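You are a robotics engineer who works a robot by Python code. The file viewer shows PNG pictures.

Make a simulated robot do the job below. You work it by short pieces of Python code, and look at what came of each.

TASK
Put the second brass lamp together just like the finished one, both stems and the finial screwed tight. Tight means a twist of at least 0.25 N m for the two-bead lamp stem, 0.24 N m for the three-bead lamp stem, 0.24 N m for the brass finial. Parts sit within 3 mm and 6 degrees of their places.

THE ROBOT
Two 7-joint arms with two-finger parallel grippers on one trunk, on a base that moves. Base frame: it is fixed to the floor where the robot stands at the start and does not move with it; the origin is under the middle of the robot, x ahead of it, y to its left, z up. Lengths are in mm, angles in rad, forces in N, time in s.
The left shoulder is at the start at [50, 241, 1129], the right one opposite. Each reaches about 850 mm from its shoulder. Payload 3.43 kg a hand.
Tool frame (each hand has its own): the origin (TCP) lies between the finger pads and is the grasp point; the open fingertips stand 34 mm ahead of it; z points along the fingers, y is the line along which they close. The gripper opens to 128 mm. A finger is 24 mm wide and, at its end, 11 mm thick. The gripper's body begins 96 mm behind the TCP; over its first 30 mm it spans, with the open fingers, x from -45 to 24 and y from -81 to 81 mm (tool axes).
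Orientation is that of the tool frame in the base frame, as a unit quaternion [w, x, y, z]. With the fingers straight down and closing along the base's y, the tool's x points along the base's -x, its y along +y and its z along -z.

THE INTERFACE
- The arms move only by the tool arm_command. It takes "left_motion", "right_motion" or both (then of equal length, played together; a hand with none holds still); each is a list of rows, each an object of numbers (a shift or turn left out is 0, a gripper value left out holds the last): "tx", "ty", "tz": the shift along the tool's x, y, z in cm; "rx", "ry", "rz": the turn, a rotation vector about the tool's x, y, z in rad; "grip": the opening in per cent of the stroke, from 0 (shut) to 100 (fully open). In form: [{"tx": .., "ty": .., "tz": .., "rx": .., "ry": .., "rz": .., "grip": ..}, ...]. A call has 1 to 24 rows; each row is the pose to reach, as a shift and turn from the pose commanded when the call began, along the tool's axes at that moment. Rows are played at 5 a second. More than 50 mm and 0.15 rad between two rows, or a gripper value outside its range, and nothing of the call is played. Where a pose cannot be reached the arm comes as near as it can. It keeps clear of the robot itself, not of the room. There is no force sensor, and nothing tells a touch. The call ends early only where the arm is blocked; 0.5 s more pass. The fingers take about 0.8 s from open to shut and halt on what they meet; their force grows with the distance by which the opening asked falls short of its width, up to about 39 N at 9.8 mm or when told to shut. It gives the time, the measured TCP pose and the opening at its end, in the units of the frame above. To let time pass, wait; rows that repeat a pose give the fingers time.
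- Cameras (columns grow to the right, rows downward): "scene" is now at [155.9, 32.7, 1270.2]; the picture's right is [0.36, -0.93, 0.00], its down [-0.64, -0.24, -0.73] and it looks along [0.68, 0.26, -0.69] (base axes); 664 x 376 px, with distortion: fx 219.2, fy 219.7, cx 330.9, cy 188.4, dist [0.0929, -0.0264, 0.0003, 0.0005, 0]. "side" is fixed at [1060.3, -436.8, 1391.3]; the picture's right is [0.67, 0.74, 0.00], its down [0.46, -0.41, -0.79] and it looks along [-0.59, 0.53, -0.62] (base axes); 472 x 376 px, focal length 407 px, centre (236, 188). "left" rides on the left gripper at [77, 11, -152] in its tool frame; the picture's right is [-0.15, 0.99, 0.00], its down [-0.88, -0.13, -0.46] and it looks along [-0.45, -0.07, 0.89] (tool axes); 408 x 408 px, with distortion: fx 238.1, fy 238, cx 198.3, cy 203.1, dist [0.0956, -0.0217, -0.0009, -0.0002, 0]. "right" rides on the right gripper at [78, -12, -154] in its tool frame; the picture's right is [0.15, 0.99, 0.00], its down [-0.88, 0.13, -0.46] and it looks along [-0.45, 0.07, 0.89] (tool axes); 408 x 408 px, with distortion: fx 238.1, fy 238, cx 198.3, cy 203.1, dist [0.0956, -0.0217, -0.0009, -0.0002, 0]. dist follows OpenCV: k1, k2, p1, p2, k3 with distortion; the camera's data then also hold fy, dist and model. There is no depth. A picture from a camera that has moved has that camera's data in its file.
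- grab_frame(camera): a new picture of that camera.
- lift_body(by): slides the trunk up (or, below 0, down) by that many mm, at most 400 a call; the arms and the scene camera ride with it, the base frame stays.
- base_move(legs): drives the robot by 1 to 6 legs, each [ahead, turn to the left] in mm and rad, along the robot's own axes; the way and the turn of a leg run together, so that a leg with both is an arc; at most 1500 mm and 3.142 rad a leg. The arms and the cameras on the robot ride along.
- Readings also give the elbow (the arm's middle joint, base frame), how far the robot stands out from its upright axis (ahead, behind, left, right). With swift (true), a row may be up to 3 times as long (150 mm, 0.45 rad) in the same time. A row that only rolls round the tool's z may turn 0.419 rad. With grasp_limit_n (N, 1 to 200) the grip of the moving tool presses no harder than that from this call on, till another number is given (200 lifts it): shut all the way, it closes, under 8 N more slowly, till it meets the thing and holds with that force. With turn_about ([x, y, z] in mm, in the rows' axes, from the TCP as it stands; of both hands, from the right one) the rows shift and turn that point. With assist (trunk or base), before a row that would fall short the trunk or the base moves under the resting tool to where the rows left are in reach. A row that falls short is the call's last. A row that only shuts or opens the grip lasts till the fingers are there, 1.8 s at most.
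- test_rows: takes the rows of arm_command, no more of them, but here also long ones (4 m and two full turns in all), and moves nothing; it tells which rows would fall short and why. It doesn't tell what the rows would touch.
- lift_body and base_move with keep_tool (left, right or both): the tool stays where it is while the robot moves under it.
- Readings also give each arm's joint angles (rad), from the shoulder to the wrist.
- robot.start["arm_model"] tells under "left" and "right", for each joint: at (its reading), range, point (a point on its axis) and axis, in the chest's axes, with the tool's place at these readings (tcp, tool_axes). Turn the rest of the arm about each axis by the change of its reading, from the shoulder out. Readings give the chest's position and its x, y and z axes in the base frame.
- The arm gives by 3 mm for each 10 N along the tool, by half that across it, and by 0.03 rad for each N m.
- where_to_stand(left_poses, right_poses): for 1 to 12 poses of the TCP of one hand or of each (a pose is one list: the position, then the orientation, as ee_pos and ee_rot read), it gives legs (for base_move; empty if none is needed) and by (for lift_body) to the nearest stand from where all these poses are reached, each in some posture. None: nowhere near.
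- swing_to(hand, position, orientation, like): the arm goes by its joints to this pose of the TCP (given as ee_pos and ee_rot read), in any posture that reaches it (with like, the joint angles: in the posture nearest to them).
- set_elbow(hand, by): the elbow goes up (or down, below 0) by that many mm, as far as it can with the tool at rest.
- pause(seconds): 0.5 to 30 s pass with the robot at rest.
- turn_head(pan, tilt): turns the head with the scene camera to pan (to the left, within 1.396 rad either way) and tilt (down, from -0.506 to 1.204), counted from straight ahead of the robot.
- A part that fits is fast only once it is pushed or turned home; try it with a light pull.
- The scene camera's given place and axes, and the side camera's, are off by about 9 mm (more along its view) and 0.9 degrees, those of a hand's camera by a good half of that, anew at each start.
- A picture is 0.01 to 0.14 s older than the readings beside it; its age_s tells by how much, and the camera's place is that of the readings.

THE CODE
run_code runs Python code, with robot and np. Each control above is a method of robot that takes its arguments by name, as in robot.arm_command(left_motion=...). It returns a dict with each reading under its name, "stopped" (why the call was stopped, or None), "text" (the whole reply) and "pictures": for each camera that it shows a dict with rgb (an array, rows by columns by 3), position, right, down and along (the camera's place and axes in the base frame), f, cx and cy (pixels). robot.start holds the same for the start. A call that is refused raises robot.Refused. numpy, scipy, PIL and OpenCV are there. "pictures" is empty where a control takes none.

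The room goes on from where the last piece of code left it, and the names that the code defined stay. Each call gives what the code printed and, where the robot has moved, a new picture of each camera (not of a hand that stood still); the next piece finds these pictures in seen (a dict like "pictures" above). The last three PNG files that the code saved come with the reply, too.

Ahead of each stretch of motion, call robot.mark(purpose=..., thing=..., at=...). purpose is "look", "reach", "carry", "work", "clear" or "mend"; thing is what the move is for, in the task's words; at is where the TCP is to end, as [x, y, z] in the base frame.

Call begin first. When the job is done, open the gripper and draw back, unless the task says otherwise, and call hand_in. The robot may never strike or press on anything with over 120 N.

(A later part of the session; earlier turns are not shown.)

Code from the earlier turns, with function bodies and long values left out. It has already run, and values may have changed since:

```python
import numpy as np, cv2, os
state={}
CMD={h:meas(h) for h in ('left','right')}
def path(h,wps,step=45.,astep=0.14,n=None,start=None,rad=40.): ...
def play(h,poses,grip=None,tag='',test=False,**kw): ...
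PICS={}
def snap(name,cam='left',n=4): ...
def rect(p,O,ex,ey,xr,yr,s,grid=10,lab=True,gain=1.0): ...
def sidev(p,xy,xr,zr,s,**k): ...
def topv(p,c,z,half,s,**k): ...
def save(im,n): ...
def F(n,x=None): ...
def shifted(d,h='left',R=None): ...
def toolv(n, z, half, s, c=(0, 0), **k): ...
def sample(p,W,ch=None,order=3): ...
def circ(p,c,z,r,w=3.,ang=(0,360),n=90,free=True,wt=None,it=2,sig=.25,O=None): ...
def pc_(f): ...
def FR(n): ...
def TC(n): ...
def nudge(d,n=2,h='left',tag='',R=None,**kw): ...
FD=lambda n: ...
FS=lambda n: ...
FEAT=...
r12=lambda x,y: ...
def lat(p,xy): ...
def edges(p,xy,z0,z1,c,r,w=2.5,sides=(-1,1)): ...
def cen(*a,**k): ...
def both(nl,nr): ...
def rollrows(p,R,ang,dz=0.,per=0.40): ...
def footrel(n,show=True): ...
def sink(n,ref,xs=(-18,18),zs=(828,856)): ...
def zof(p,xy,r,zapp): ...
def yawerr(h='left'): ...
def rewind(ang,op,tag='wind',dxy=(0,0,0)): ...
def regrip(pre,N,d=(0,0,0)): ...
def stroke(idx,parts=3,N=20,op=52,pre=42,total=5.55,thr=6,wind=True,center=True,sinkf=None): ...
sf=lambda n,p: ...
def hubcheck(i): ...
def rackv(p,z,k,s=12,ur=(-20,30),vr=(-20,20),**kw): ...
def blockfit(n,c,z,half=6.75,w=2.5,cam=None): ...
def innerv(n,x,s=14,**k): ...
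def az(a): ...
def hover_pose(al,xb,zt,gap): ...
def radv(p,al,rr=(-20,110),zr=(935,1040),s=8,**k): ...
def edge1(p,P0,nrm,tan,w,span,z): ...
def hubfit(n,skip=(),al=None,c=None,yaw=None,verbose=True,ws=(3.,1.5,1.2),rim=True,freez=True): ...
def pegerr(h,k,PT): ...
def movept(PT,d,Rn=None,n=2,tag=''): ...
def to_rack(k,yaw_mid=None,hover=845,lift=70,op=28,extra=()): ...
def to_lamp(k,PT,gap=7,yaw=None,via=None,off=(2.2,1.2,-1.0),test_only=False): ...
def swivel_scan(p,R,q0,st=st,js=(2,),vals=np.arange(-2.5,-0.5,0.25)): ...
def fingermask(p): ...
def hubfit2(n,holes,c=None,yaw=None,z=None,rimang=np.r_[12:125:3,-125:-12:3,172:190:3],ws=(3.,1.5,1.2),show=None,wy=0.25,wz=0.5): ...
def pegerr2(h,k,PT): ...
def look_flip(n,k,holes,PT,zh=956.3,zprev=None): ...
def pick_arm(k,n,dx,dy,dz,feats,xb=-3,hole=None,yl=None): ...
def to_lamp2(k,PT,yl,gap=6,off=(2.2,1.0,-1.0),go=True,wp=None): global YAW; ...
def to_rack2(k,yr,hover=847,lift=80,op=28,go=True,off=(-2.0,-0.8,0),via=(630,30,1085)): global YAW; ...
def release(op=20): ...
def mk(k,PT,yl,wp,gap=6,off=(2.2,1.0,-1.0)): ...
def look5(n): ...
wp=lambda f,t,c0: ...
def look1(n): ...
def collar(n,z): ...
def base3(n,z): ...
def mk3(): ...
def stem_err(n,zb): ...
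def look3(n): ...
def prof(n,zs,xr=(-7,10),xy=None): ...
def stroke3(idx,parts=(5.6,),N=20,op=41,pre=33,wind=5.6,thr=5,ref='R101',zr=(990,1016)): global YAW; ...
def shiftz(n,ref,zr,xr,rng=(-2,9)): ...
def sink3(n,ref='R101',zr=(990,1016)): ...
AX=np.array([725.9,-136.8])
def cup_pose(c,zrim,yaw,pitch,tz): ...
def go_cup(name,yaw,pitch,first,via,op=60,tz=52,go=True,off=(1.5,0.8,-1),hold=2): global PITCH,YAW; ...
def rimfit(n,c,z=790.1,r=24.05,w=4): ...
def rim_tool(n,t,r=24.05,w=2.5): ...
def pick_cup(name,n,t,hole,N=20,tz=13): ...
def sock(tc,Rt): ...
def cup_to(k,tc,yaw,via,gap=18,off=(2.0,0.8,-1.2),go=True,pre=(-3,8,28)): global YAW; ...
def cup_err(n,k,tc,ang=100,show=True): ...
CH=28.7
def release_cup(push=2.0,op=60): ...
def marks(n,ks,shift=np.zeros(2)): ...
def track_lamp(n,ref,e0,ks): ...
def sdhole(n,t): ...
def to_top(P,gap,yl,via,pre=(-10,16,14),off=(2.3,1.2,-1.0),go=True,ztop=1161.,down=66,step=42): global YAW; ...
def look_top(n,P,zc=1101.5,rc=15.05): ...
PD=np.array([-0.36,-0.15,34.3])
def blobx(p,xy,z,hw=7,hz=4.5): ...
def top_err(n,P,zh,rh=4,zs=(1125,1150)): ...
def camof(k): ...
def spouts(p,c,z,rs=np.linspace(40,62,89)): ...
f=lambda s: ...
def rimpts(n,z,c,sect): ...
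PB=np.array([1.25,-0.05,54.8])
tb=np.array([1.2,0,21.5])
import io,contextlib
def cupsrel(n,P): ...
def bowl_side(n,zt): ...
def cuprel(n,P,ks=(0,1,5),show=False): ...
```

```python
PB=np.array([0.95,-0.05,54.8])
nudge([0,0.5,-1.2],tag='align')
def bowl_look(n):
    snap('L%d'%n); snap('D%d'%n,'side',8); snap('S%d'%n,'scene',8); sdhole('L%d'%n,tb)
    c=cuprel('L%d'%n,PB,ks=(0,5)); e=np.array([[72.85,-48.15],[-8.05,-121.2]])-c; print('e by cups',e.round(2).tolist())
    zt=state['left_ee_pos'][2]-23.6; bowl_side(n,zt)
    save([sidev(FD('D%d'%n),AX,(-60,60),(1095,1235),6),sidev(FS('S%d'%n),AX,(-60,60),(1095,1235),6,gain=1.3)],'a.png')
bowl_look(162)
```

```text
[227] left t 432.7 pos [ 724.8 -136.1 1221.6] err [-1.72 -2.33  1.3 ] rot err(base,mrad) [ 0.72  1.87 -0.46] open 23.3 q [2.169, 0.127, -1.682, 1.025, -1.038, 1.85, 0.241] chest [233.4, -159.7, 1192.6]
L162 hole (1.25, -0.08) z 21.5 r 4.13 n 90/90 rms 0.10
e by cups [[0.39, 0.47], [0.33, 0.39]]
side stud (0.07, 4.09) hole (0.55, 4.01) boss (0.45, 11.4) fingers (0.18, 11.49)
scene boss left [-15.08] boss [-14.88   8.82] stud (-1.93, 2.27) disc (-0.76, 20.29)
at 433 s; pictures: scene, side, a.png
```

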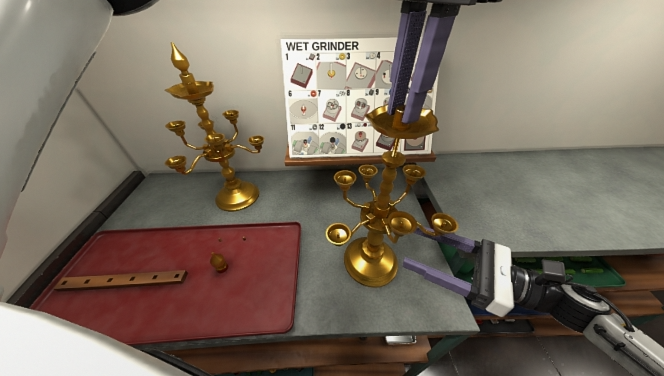

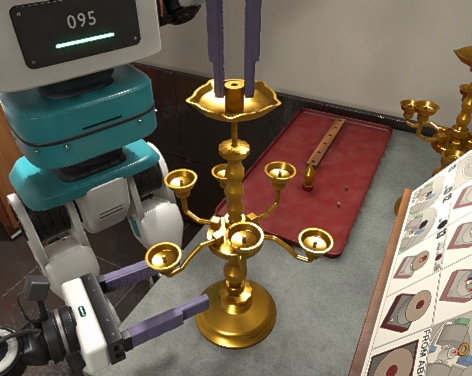

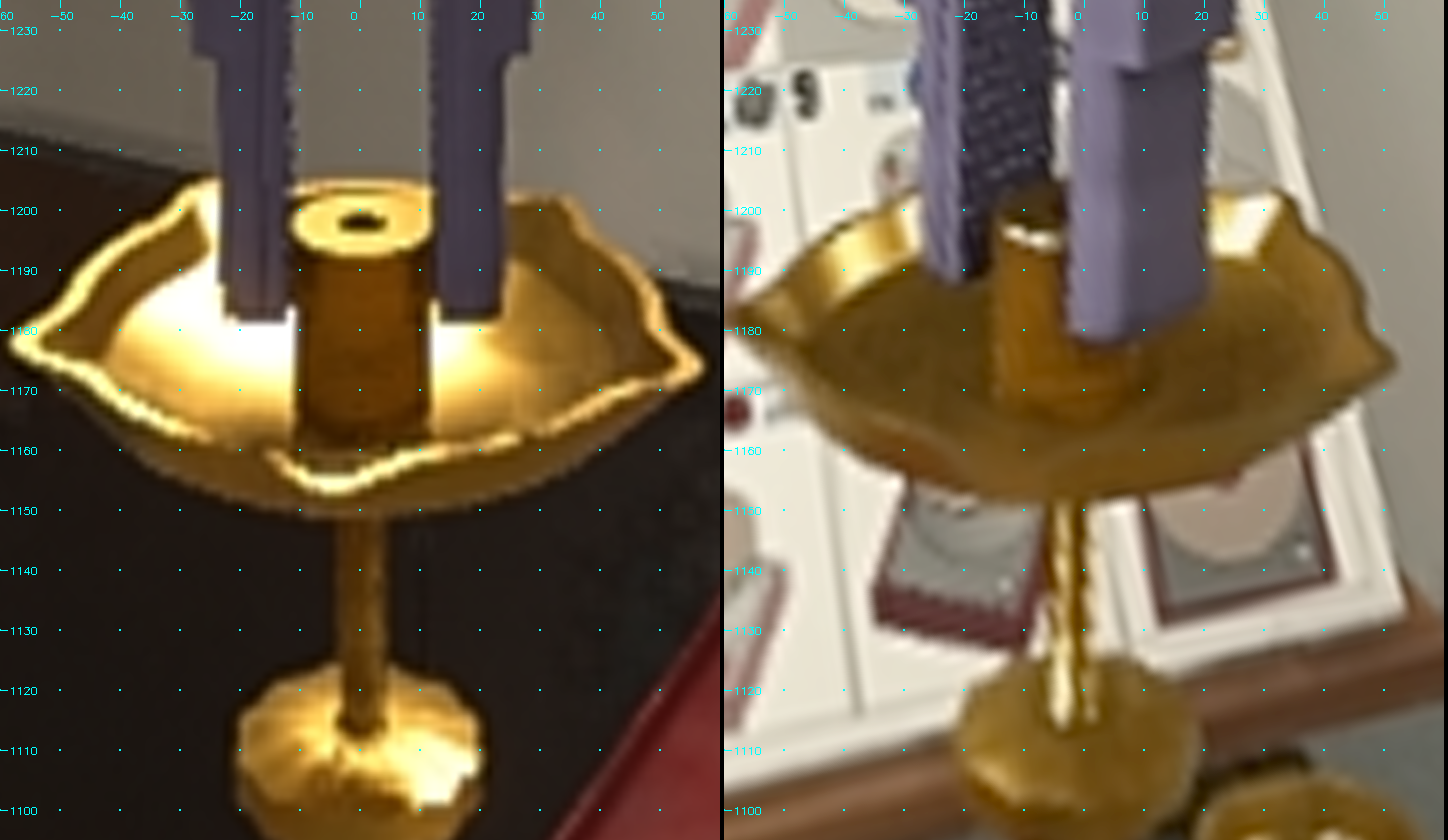

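```python
c0,R=CMD['left']
play('left',[(c0+[-0.25,-0.45,z],R) for z in (-1,-3,-5.5,-7.5)],tag='enter')
bowl_look(163)
```

```text
[228] left t 434.3 pos [ 724.  -134.6 1214. ] err [-2.27 -0.38  1.2 ] rot err(base,mrad) [ 1.15 -2.58 -0.46] open 23.3 q [2.161, 0.143, -1.684, 1.061, -1.044, 1.827, 0.257] chest [233.6, -159.9, 1192.6]
L163 hole (1.25, -0.08) z 21.5 r 4.12 n 90/90 rms 0.10
e by cups [[0.04, 0.45], [-0.04, 0.48]]
side stud (0.06, 4.16) hole (0.47, 4.04) boss (0.44, 11.5) fingers (0.08, 11.58)
scene boss left [-15.06] boss [-15.05   9.44] stud (-2.1, 2.59) disc (-0.83, 19.89)
at 434 s; pictures: scene, left, side, a.png
```

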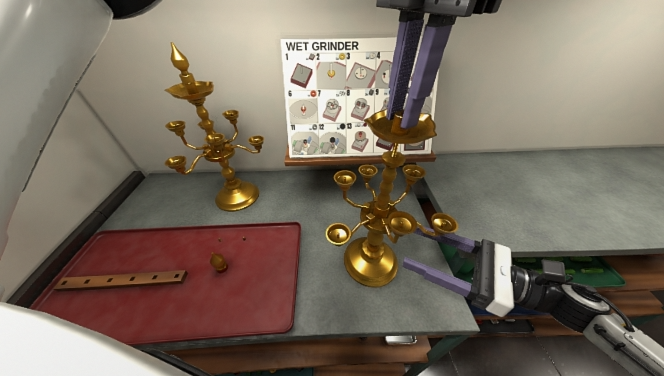

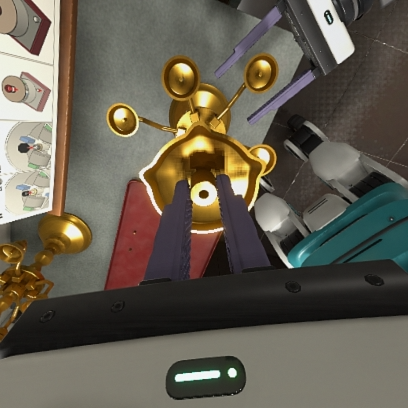

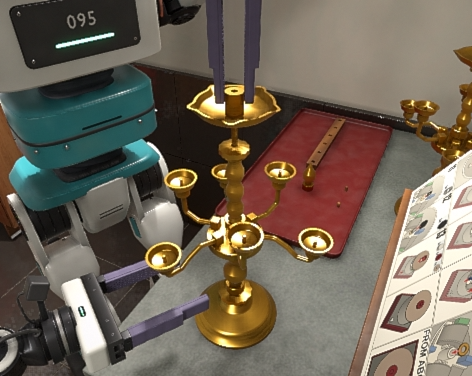

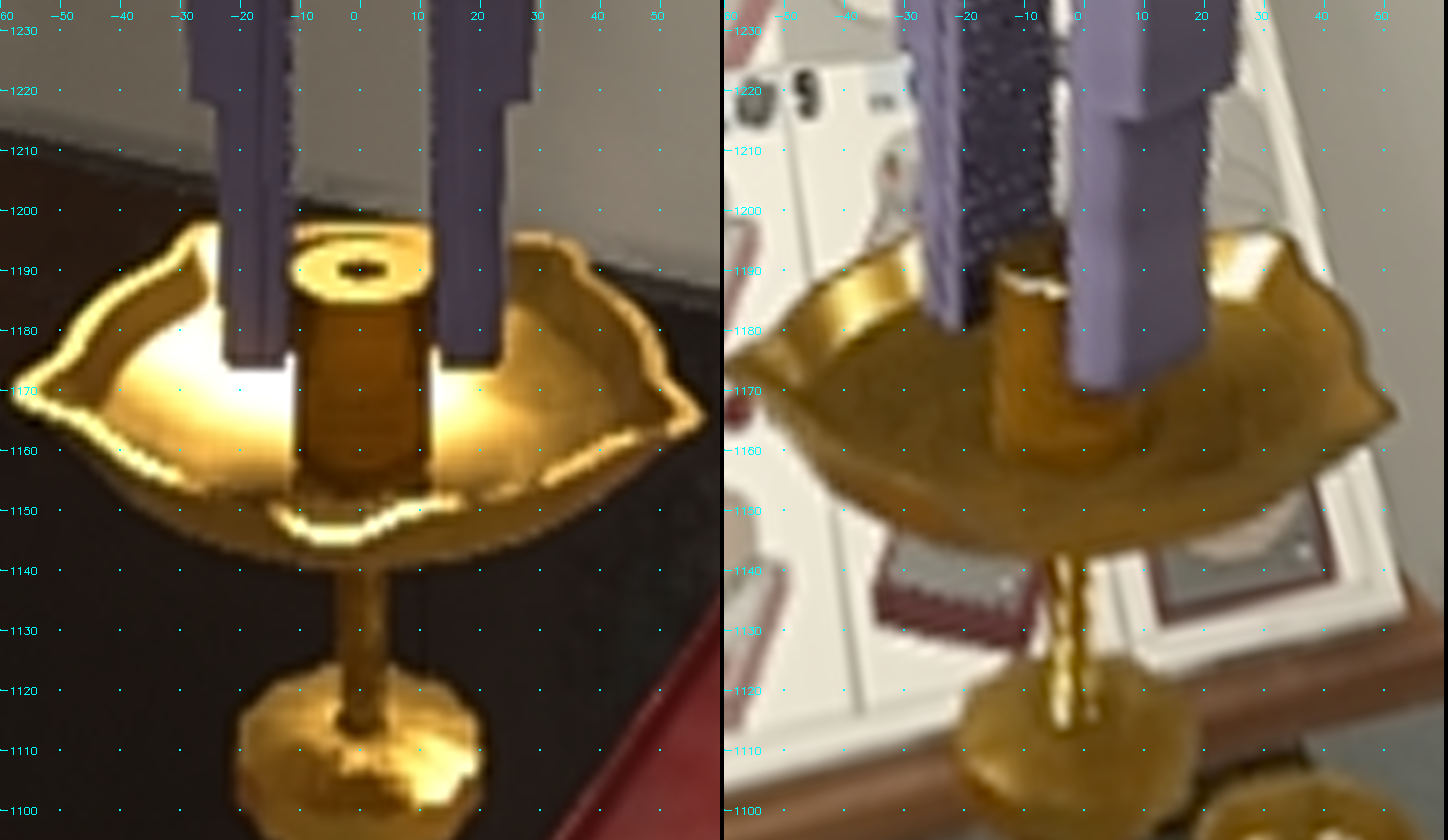

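```python
c0,R=CMD['left']
play('left',[(c0+[0,-0.4,z],R) for z in (-5,-15,-26,-35,-39.5,-41)],tag='slide down')
snap('L164'); snap('D164','side',8); sdhole('L164',tb)
save([sidev(FD('D164'),AX,(-60,60),(1070,1190),6),toolv('L164',21.5,40,8)],'a.png')
```

```text
[229] left t 435.7 pos [ 724.5 -135.2 1174.2] err [-1.77 -0.58  2.4 ] rot err(base,mrad) [ 1.15 -2.58 -3.04] open 23.3 q [2.107, 0.188, -1.702, 1.185, -1.073, 1.742, 0.307] chest [233.6, -159.9, 1192.6]
L164 hole (1.34, -0.06) z 21.5 r 4.20 n 64/90 rms 0.18
at 436 s; pictures: scene, left, side, a.png
```

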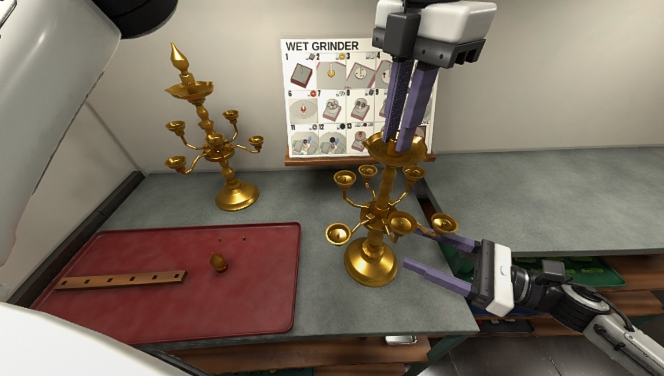

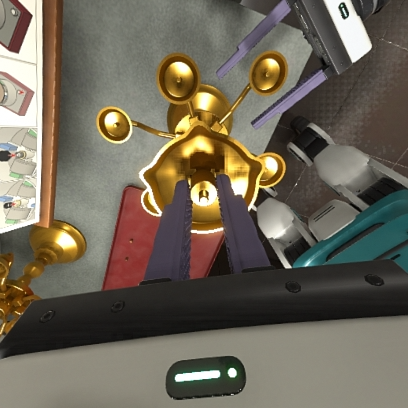

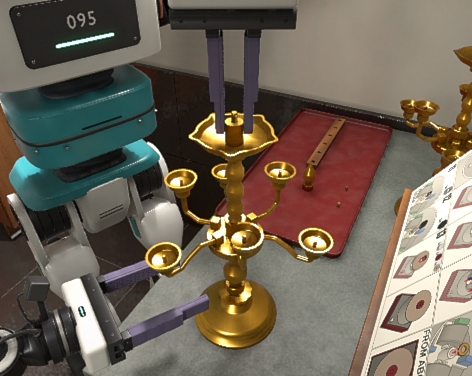

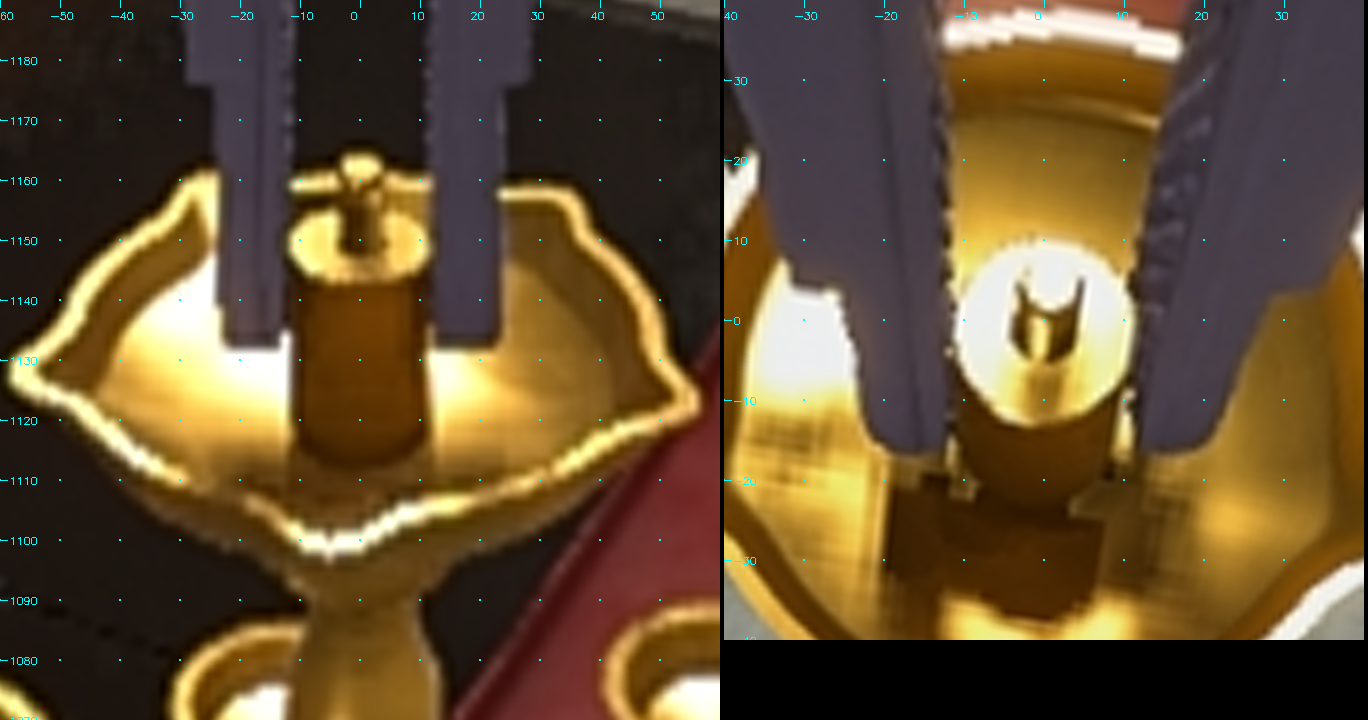

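```python
fn=np.array([574.,242.])
snap('S164','scene',8)
save([sidev(F(n),fn,(-30,30),(735,865),5,gain=1.4) for n in ('L157','L158','L10')]+[sidev(FR('R148'),fn,(-30,30),(735,865),5,gain=1.4)],'a.png')
save([topv(F('L157'),fn,783,90,2.6,gain=1.3),topv(F('L10'),fn,783,90,2.6,gain=1.3),topv(FS('S164'),fn,783,90,2.6,gain=1.3)],'b.png')
for n,p in [('L157',F('L157')),('L158',F('L158')),('L10',F('L10')),('R148',FR('R148')),('S164',FS('S164')),('D157',FD('D157'))]:
    print(n,lat(p,fn).round(2),p['position'].round(),cen(p,fn,800,810,0,15.3,4),cen(p,fn,768,776,0,13.5,4))
```

```text
L157 [0.98 0.2 ] [ 611.   58. 1006.] (-0.71, 15.75) (-0.65, 13.87)
L158 [0.98 0.2 ] [612.  55. 975.] (1.42, 15.21) (0.93, 13.45)
L10 [-0.6  0.8] [ 690.  329. 1131.] (-0.35, 15.82) (-0.8, 12.86)
R148 [0.99 0.15] [ 670. -385.  989.] (0.95, 14.9) (0.38, 14.02)
S164 [ 0.89 -0.45] [ 386. -135. 1342.] (-0.42, 15.61) (-0.25, 13.83)
D157 [0.81 0.59] [1066. -435. 1394.] (1.29, 14.52) (-0.55, 13.03)
at 436 s; pictures: a.png, b.png
```

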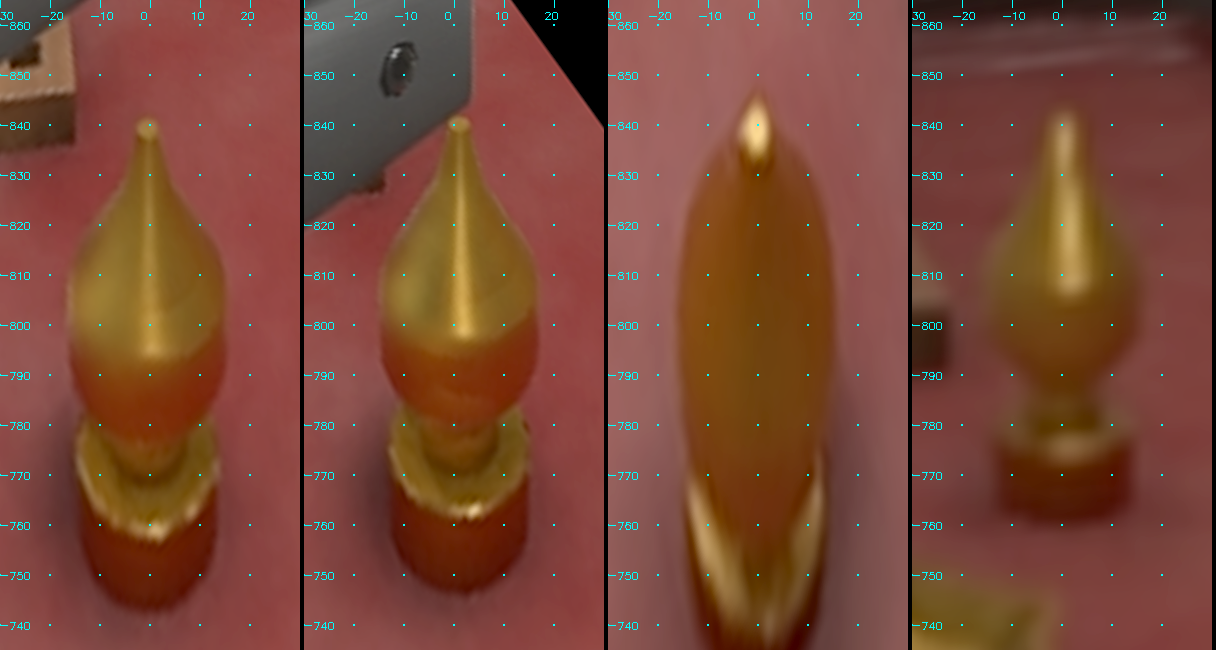

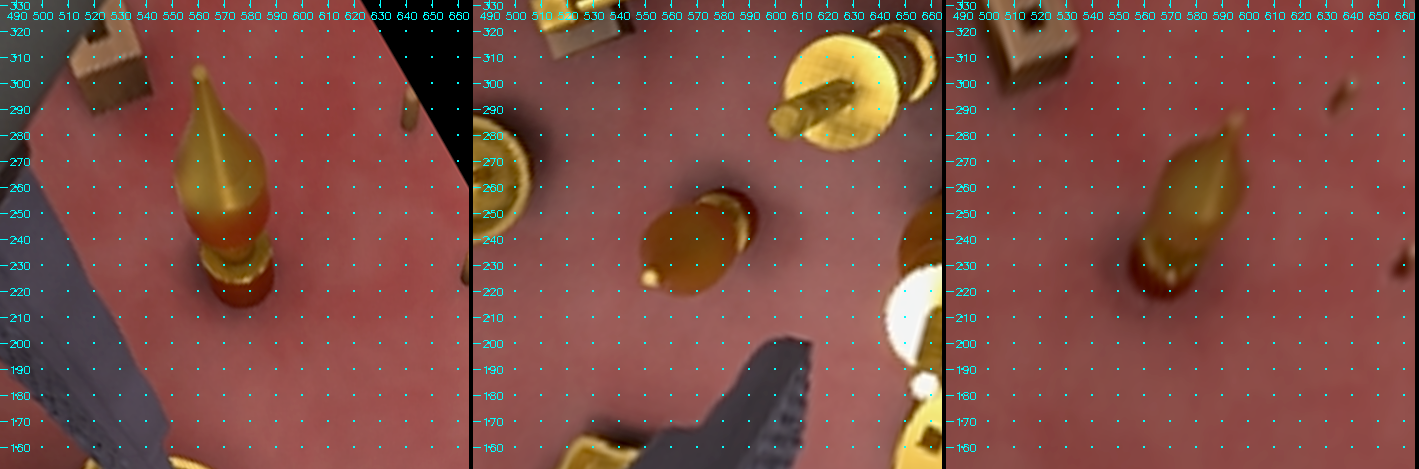

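```python
fn=np.array([574.3,241.8])
c0,R=CMD['left']
a=(c0+[0,0,1.5],R)
hov=np.r_[fn,850]+[2.0,0.8,-0.5]
way=path('left',[(a[0]+[0,0,24],R),(a[0]+[-45,55,30],R),([630,75,1110],R),([588,200,965],R),(hov+[2,-5,45],R),(hov+[0,0,6],R)],start=a,step=44,rad=30)+[(hov,R)]
r=play('left',[a]+way+[(hov-[0,0,44],R)],test=True); assert 'every row' in r['text']
for p_,R_ in way: print(np.round(p_),end=' ')
robot.mark(purpose='clear',thing='five-spout bowl',at=list(a[0]+[-45,55,30]))
play('left',[a,a],grip=[34,34],tag='release')
robot.mark(purpose='reach',thing='brass finial',at=[*fn,808])
play('left',way,grip=[34]*3+list(np.linspace(38,48,len(way)-3)),tag='to finial')
snap('L165'); snap('D165','side',8); snap('R165','right',8)
p=F('L165'); print(p['tcp'])
for n,p in [('L165',F('L165')),('R165',FR('R165'))]:
    print(n,lat(p,fn).round(2),p['position'].round(),cen(p,fn,800,810,0,15.3,4),cen(p,fn,768,776,0,13.5,4))
save([topv(F('L165'),fn,805,40,6,gain=1.3),sidev(FD('D165'),AX,(-60,60),(1070,1190),4),sidev(FR('R165'),fn,(-45,45),(750,870),4,gain=1.4)],'a.png')
```

```text
18 every row is in reach
[ 722. -129. 1196.] [ 696.  -97. 1201.] [ 676.  -62. 1193.] [ 664.  -28. 1172.] [ 652.    7. 1151.] [ 641.   42. 1130.] [ 630.   76. 1108.] [ 620.  104. 1077.] [ 611.  131. 1046.] [ 602.  157. 1014.] [593. 184. 983.] [586. 208. 949.] [581. 228. 912.] [577. 240. 872.] [576. 243. 856.] [576. 243. 850.] [230] left t 437.4 pos [ 724.2 -134.9 1174.7] err [-2.07 -0.28  1.4 ] rot err(base,mrad) [ 1.15 -2.58 -3.04] open 34.0 q [2.107, 0.188, -1.702, 1.183, -1.073, 1.744, 0.305] chest [233.3, -159.8, 1192.6]
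[231] left t 441.4 pos [575.3 242.  851.1] err [-1.  -0.6  1.6] rot err(base,mrad) [-3.02  3.3  -3.04] open 51.4 q [1.656, 1.531, -2.044, 2.077, -1.759, 1.234, -0.122] chest [232.7, -158.9, 1194.7]
[575.3 242.  851.1]
L165 [0.72 0.69] [ 635.  179. 1012.] (1.02, 15.79) (1.82, 13.52)
R165 [0.99 0.15] [ 670. -385.  989.] (-0.41, 15.43) (-0.39, 14.18)
at 441 s; pictures: scene, left, side, a.png
```

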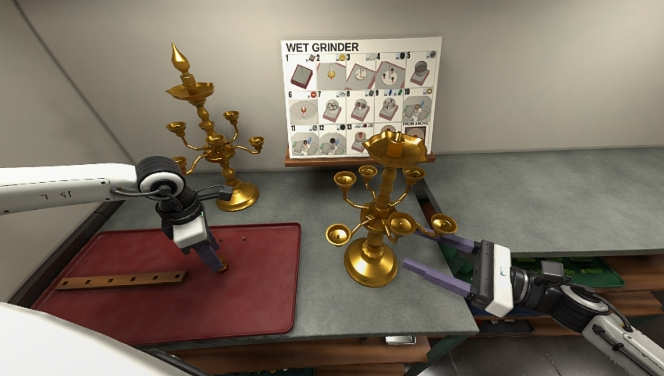

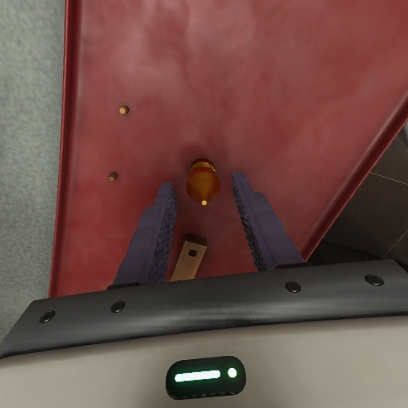

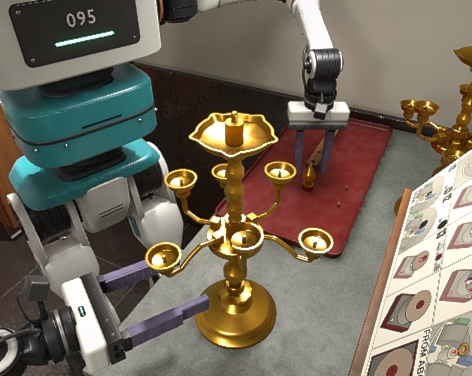

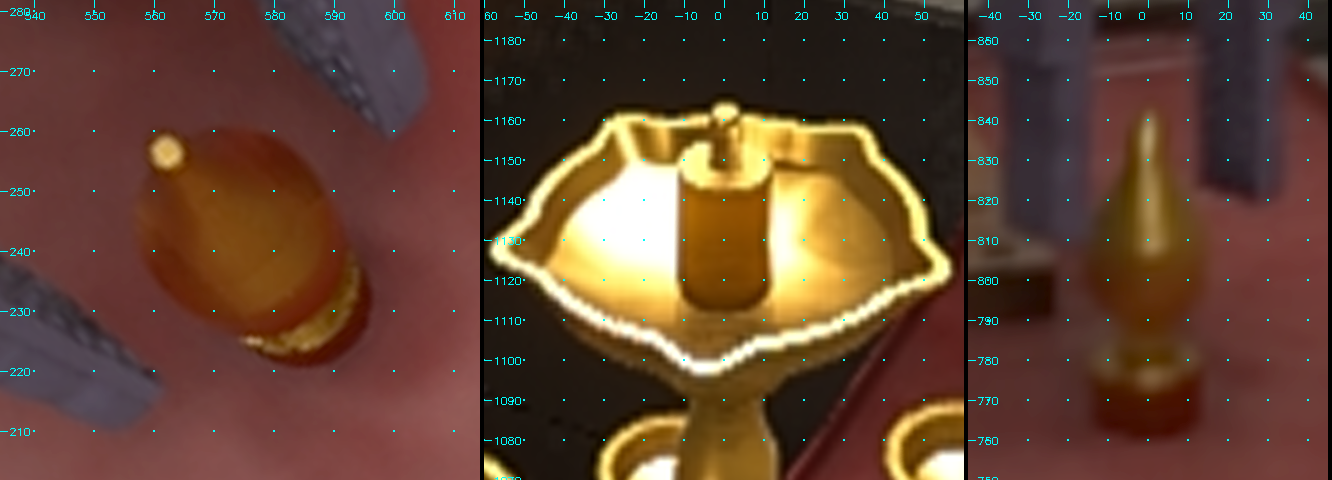

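```python
def fintip(n,ztool=None,zw=None):
    p=TC(n)
    if ztool is None: ztool=F(n)['tcp'][2]-zw
    im=rect(p,[0,0,ztool],[1,0,0],[0,1,0],(-10,10),(-10,10),10,grid=0).astype(float)[...,1]
    k=np.unravel_index(cv2.GaussianBlur(im,(0,0),10).argmax(),im.shape); c=(-10+k[1]/10,10-k[0]/10)
    f=circ(p,c,ztool,2.2,1.6,wt=(0,1,0)); print(n,'tip in tool',pc_(f)); return np.r_[f['c'],ztool]
fintip('L165',zw=841)
c0,R=CMD['left']
play('left',[(c0+[0.1,0.9,-14],R),(c0+[0.1,1.1,-30],R),(c0+[0.1,1.1,-39],R),(c0+[0.1,1.1,-42],R)],tag='down')
snap('L166'); snap('R166','right',8); snap('D166','side',8)
fintip('L166',zw=841)
save([toolv('L166',2,45,6,gain=1.3),sidev(FR('R166'),fn,(-45,45),(750,870),4,gain=1.4),sidev(FD('D166'),fn,(-45,45),(750,870),4,gain=1.2)],'a.png')
```

```text
L165 tip in tool (-0.92, -0.33) z 10.1 r 1.98 n 90/90 rms 0.08
[232] left t 442.6 pos [574.9 242.3 808.5] err [-1.5 -1.4  1. ] rot err(base,mrad) [-3.02  3.3  -3.04] open 48.0 q [1.56, 1.47, -2.091, 2.012, -1.813, 1.1, -0.101] chest [232.8, -159.0, 1194.7]
L166 tip in tool (9.55, 1.53) z -32.5 r 2.96 n 65/90 rms 0.29
at 443 s; pictures: scene, left, side, a.png
```

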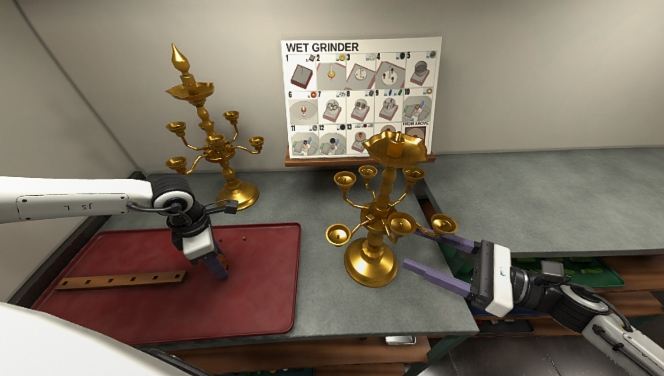

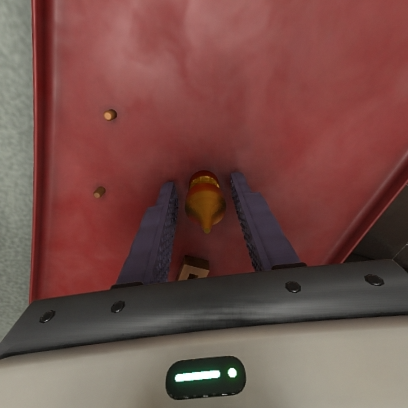

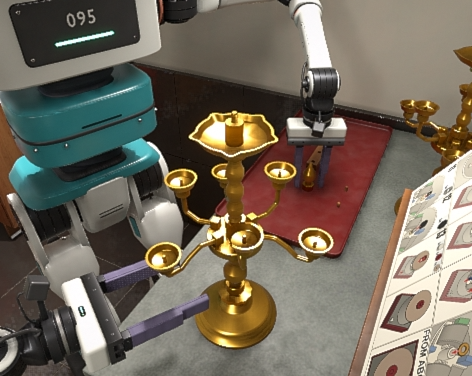

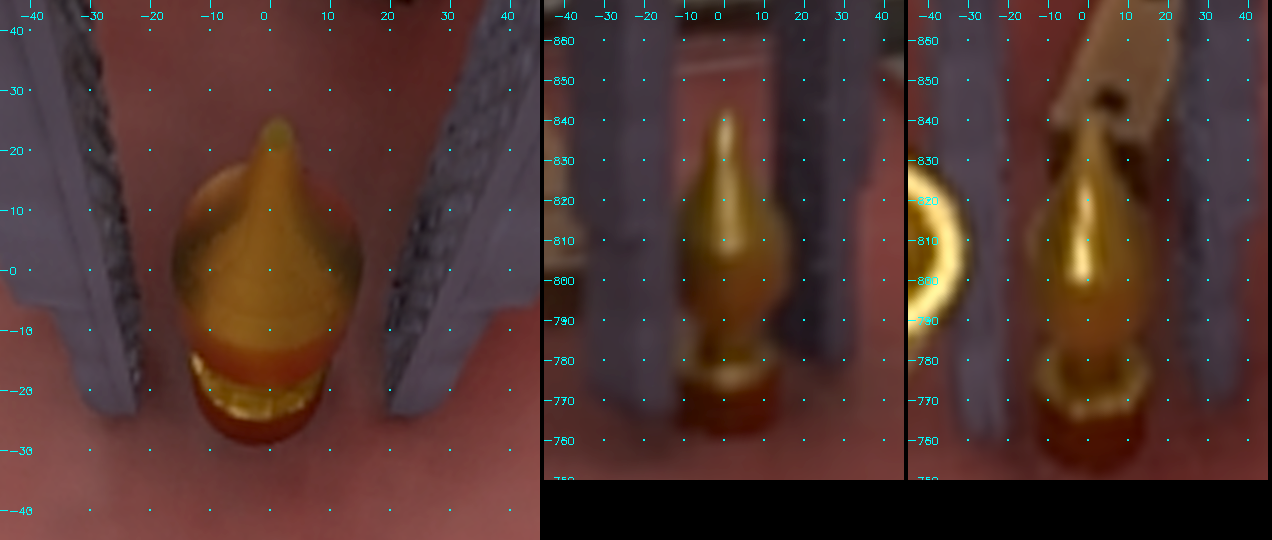

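```python
a=shifted([0,-0.3,0])
play('left',[a,a,a,a],grip=[33,0,0,0],tag='grip',grasp_limit_n=200)
snap('L167')
robot.mark(purpose='carry',thing='brass finial',at=[*AX,1200])
c0,R=CMD['left']
play('left',[(c0+[0,0,z],R) for z in (2.5,7,13,20,28,33)],tag='lift')
snap('L168'); snap('R168','right',8); snap('D168','side',8)
save([toolv('L167',2,40,6,gain=1.3),toolv('L168',2,40,6,gain=1.3)],'a.png')
save([sidev(FR('R168'),fn,(-45,45),(750,890),4,gain=1.4),sidev(FD('D168'),fn,(-45,45),(750,890),4,gain=1.2)],'b.png')
```

```text
[233] left t 443.9 pos [574.1 242.4 807.4] err [-2.3 -1.  -0.1] rot err(base,mrad) [-1.15  2.58 -3.04] open 31.0 q [1.56, 1.468, -2.089, 2.014, -1.815, 1.1, -0.096] chest [232.7, -159.0, 1194.7]
[234] left t 445.5 pos [574.7 241.2 841.2] err [-1.7 -2.2  0.7] rot err(base,mrad) [-3.02  3.3  -3.04] open 31.0 q [1.609, 1.52, -2.025, 2.066, -1.772, 1.21, -0.119] chest [232.8, -158.8, 1194.7]
at 446 s; pictures: scene, left, side, a.png, b.png
```

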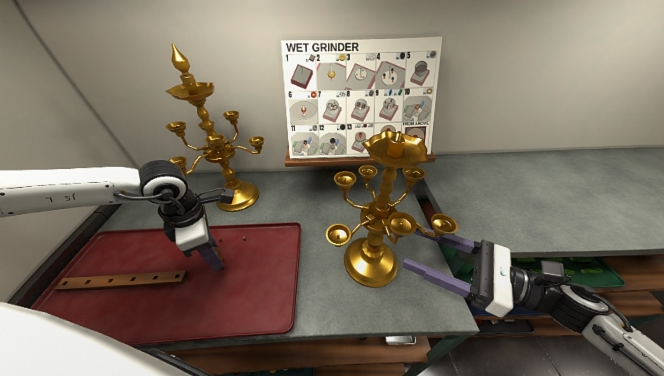

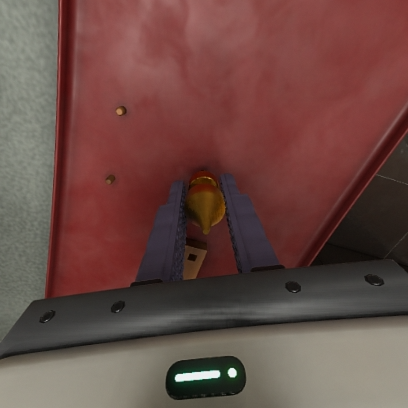

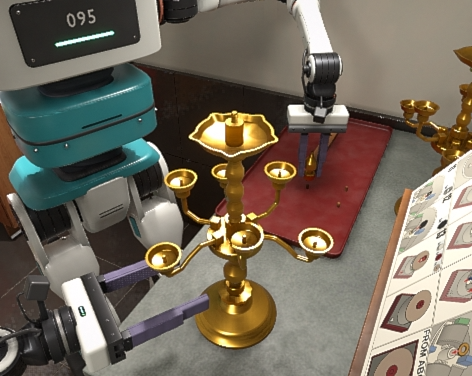

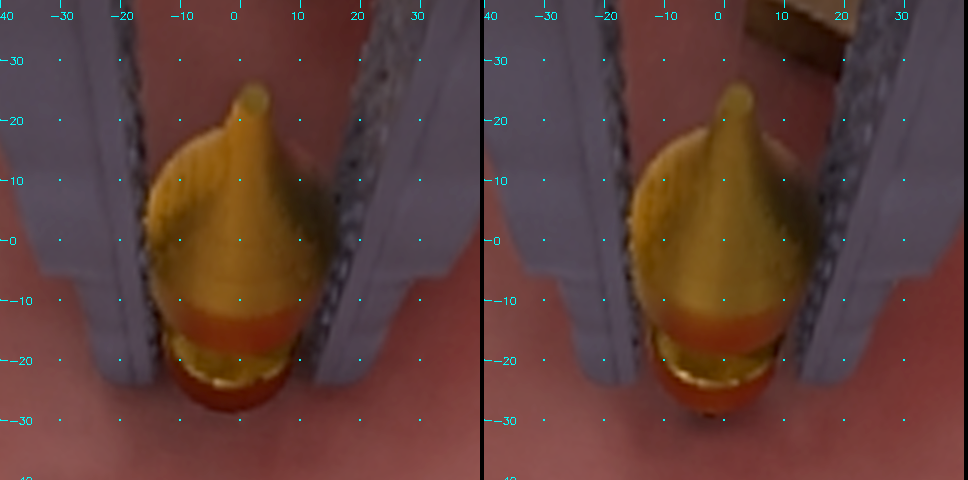

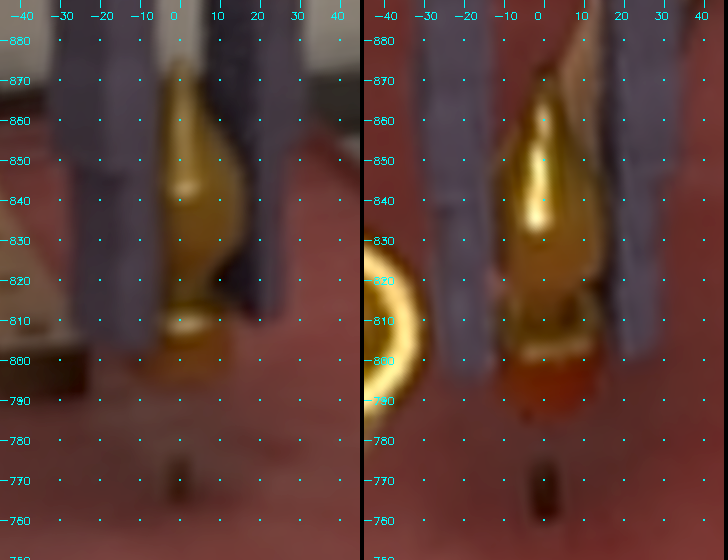

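```python
PF=np.array([0.3,0.0,43.2])
c0,R=CMD['left']
tgt=np.r_[AX,1164.5+10]-R@PF+np.array([1.0,2.2,-1.0])
ps=path('left',[(c0+[4,-14,50],R),([615,95,1070],R),([660,-25,1195],R),([695,-88,1228],R),(tgt+[-8,11,10],R),(tgt+[0,0,4],R)],step=41,rad=30)+[(tgt,R)]
for p_,R_ in ps: print(np.round(p_),'bottom z %.0f r %.0f  d q3 %.0f q2 %.0f'%(p_[2]-PF[2],np.linalg.norm(p_[:2]-AX),np.linalg.norm(p_[:2]-FEAT['q3'][:2]),np.linalg.norm(p_[:2]-FEAT['q2'][:2])))
r=play('left',ps+[(tgt-[0,0,24],R)],test=True); assert 'every row' in r['text'] and len(ps)<=24
play('left',ps,tag='over top stud')
snap('L169'); snap('D169','side',10); snap('S169','scene',12)
save([toolv('L168',2,40,6,gain=1.3),toolv('L169',2,40,6,gain=1.3)],'b.png')
save([sidev(FD('D169'),AX,(-40,40),(1130,1260),7),sidev(FS('S169'),AX,(-40,40),(1130,1260),7,gain=1.3)],'a.png')
```

```text
[578. 237. 863.] bottom z 820 r 402  d q3 311 q2 327
[582. 223. 900.] bottom z 856 r 387  d q3 296 q2 312
[588. 199. 931.] bottom z 888 r 363  d q3 272 q2 289
[594. 176. 962.] bottom z 919 r 339  d q3 248 q2 265
[600. 152. 993.] bottom z 950 r 315  d q3 224 q2 242
[ 606.  129. 1025.] bottom z 982 r 291  d q3 200 q2 220
[ 612.  105. 1056.] bottom z 1013 r 268  d q3 176 q2 197
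[ 621.   80. 1085.] bottom z 1042 r 241  d q3 151 q2 172
[ 630.   54. 1113.] bottom z 1070 r 213  d q3 124 q2 146
[ 640.   27. 1141.] bottom z 1097 r 185  d q3 99 q2 120
[ 650.    1. 1168.] bottom z 1125 r 157  d q3 75 q2 96
[ 661.  -26. 1195.] bottom z 1152 r 128  d q3 56 q2 75
[ 678.  -58. 1212.] bottom z 1169 r 93  d q3 54 q2 54
[ 696.  -89. 1227.] bottom z 1184 r 56  d q3 73 q2 52
[ 718. -122. 1226.] bottom z 1182 r 17  d q3 106 q2 72
[ 727. -134. 1221.] bottom z 1178 r 3  d q3 119 q2 83
[ 727. -134. 1217.] bottom z 1174 r 3  d q3 119 q2 83
18 every row is in reach
[235] left t 449.3 pos [ 725.5 -136.4 1217.8] err [-1.18 -2.    1.1 ] rot err(base,mrad) [-1.15  2.58 -3.04] open 31.0 q [2.15, 0.138, -1.665, 1.045, -1.058, 1.843, 0.251] chest [233.0, -158.8, 1194.7]
at 449 s; pictures: scene, left, side, b.png, a.png
```

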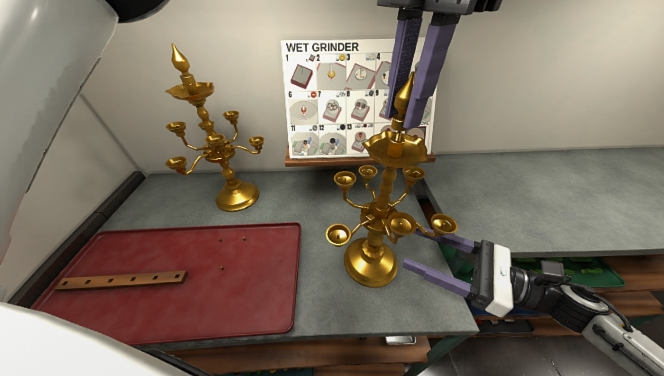

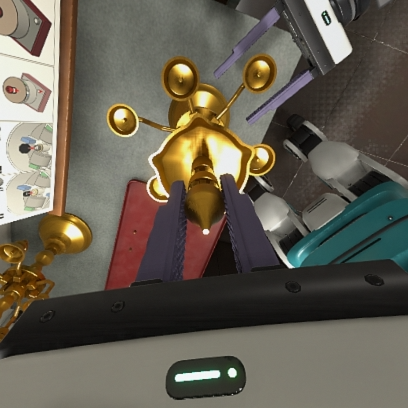

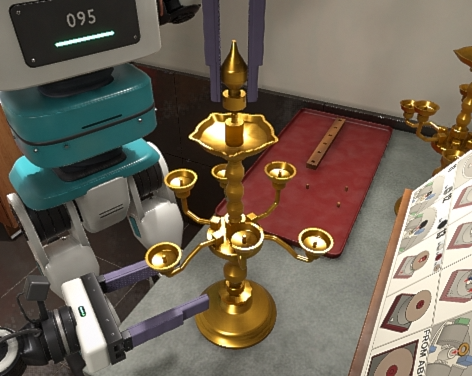

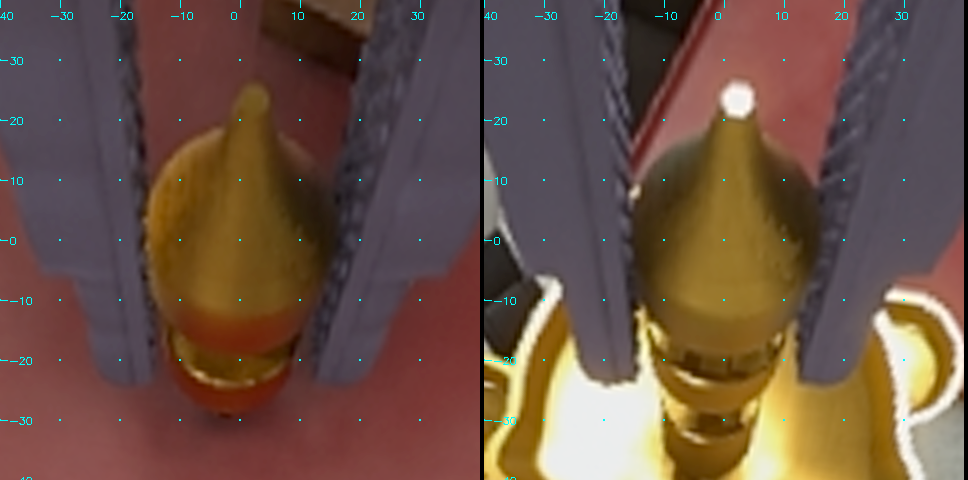

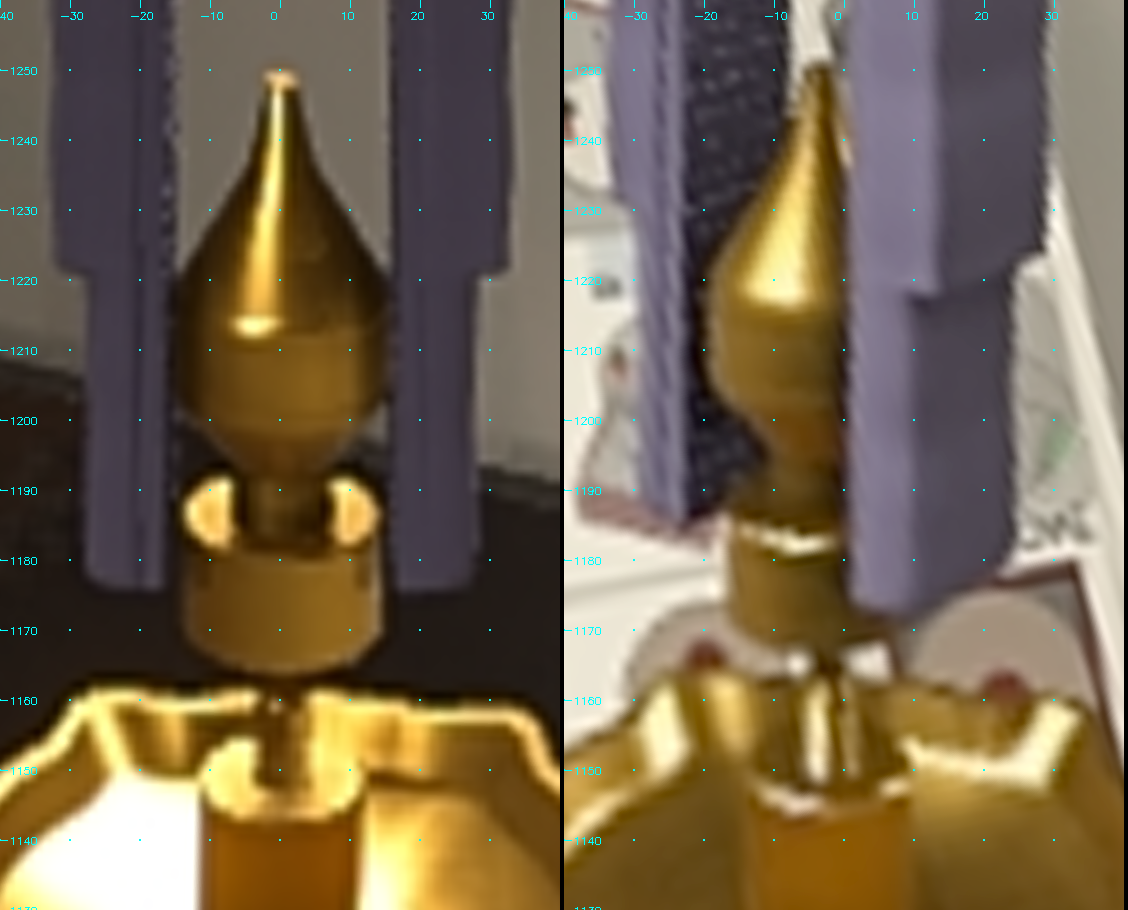

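```python
def fin_look(n,new=True):
    if new: snap('L%d'%n); snap('D%d'%n,'side',8); snap('S%d'%n,'scene',8)
    q=FD('D%d'%n); s=FS('S%d'%n); zb=PICS['L%d'%n]['state']['left_ee_pos'][2]-46.6
    c=cuprel('L%d'%n,PF,ks=(0,5)); e=np.array([[72.85,-48.15],[-8.05,-121.2]])-c; print('e by cups',e.round(2).tolist())
    print('side base',cen(q,AX,zb-1,zb+3,0.2,13.9,2),'tip',cen(q,AX,zb+76.5,zb+78.5,0.2,2.3,1.8),'boss',cen(q,AX,1128,1140,0,11.5,2))
    print('scene base left',edges(s,AX,zb+1,zb+9,-2.5,13.9,2.5,sides=(-1,)),'boss',edges(s,AX,1130,1142,-2.2,11.6,2.5),'tip',cen(s,AX,zb+74,zb+78,-3.3,2.5,2))
    save([sidev(q,AX,(-40,40),(1130,1260),7),sidev(s,AX,(-40,40),(1130,1260),7,gain=1.3)],'a.png')
fin_look(169,False)
fintip('L169',ztool=-33.3)
f_=circ(TC('L169'),(0.3,0),43.2,13.9,2,ang=[(-55,55)],free=False); print(pc_(f_))
f_=circ(TC('L168'),(0.3,0),43.2,13.9,2,ang=[(-55,55)],free=False); print(pc_(f_))
```

```text
e by cups [[0.12, 0.27], [0.18, 0.28]]
side base (0.4, 14.09) tip (0.22, 1.51) boss (-0.2, 11.48)
scene base left [-16.81] boss [-14.32   9.43] tip (-4.45, 3.16)
L169 tip in tool (0.57, -0.17) z -33.3 r 2.13 n 90/90 rms 0.08
(0.43, -0.15) z 43.2 r 13.90 n 24/27 rms 0.15
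(0.27, 0.00) z 43.2 r 13.90 n 27/27 rms 0.11
at 449 s; pictures: a.png
```

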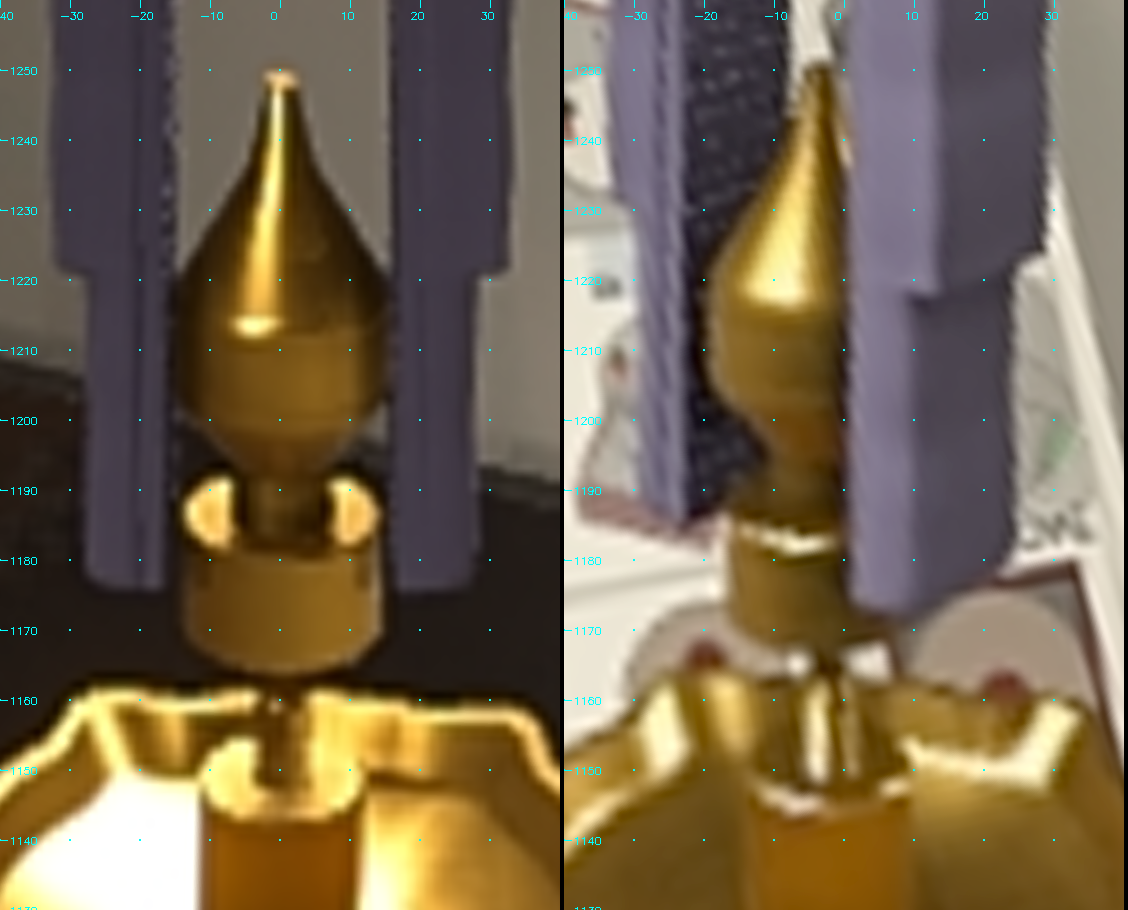

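```python
nudge([0.1,-0.6,-6.3],tag='align')
fin_look(170)
```

```text
[236] left t 450.0 pos [ 724.3 -135.6 1210.5] err [-2.48 -0.6   0.1 ] rot err(base,mrad) [-1.15  2.58 -3.04] open 31.0 q [2.142, 0.147, -1.667, 1.07, -1.061, 1.829, 0.264] chest [232.9, -158.9, 1194.7]
e by cups [[-0.79, -0.27], [-0.93, -0.47]]
side base (-0.76, 14.16) tip (-0.43, 1.7) boss (-0.2, 11.48)
scene base left [-15.74] boss [-14.41   9.43] tip (-4.09, 3.08)
at 450 s; pictures: scene, left, side, a.png
```

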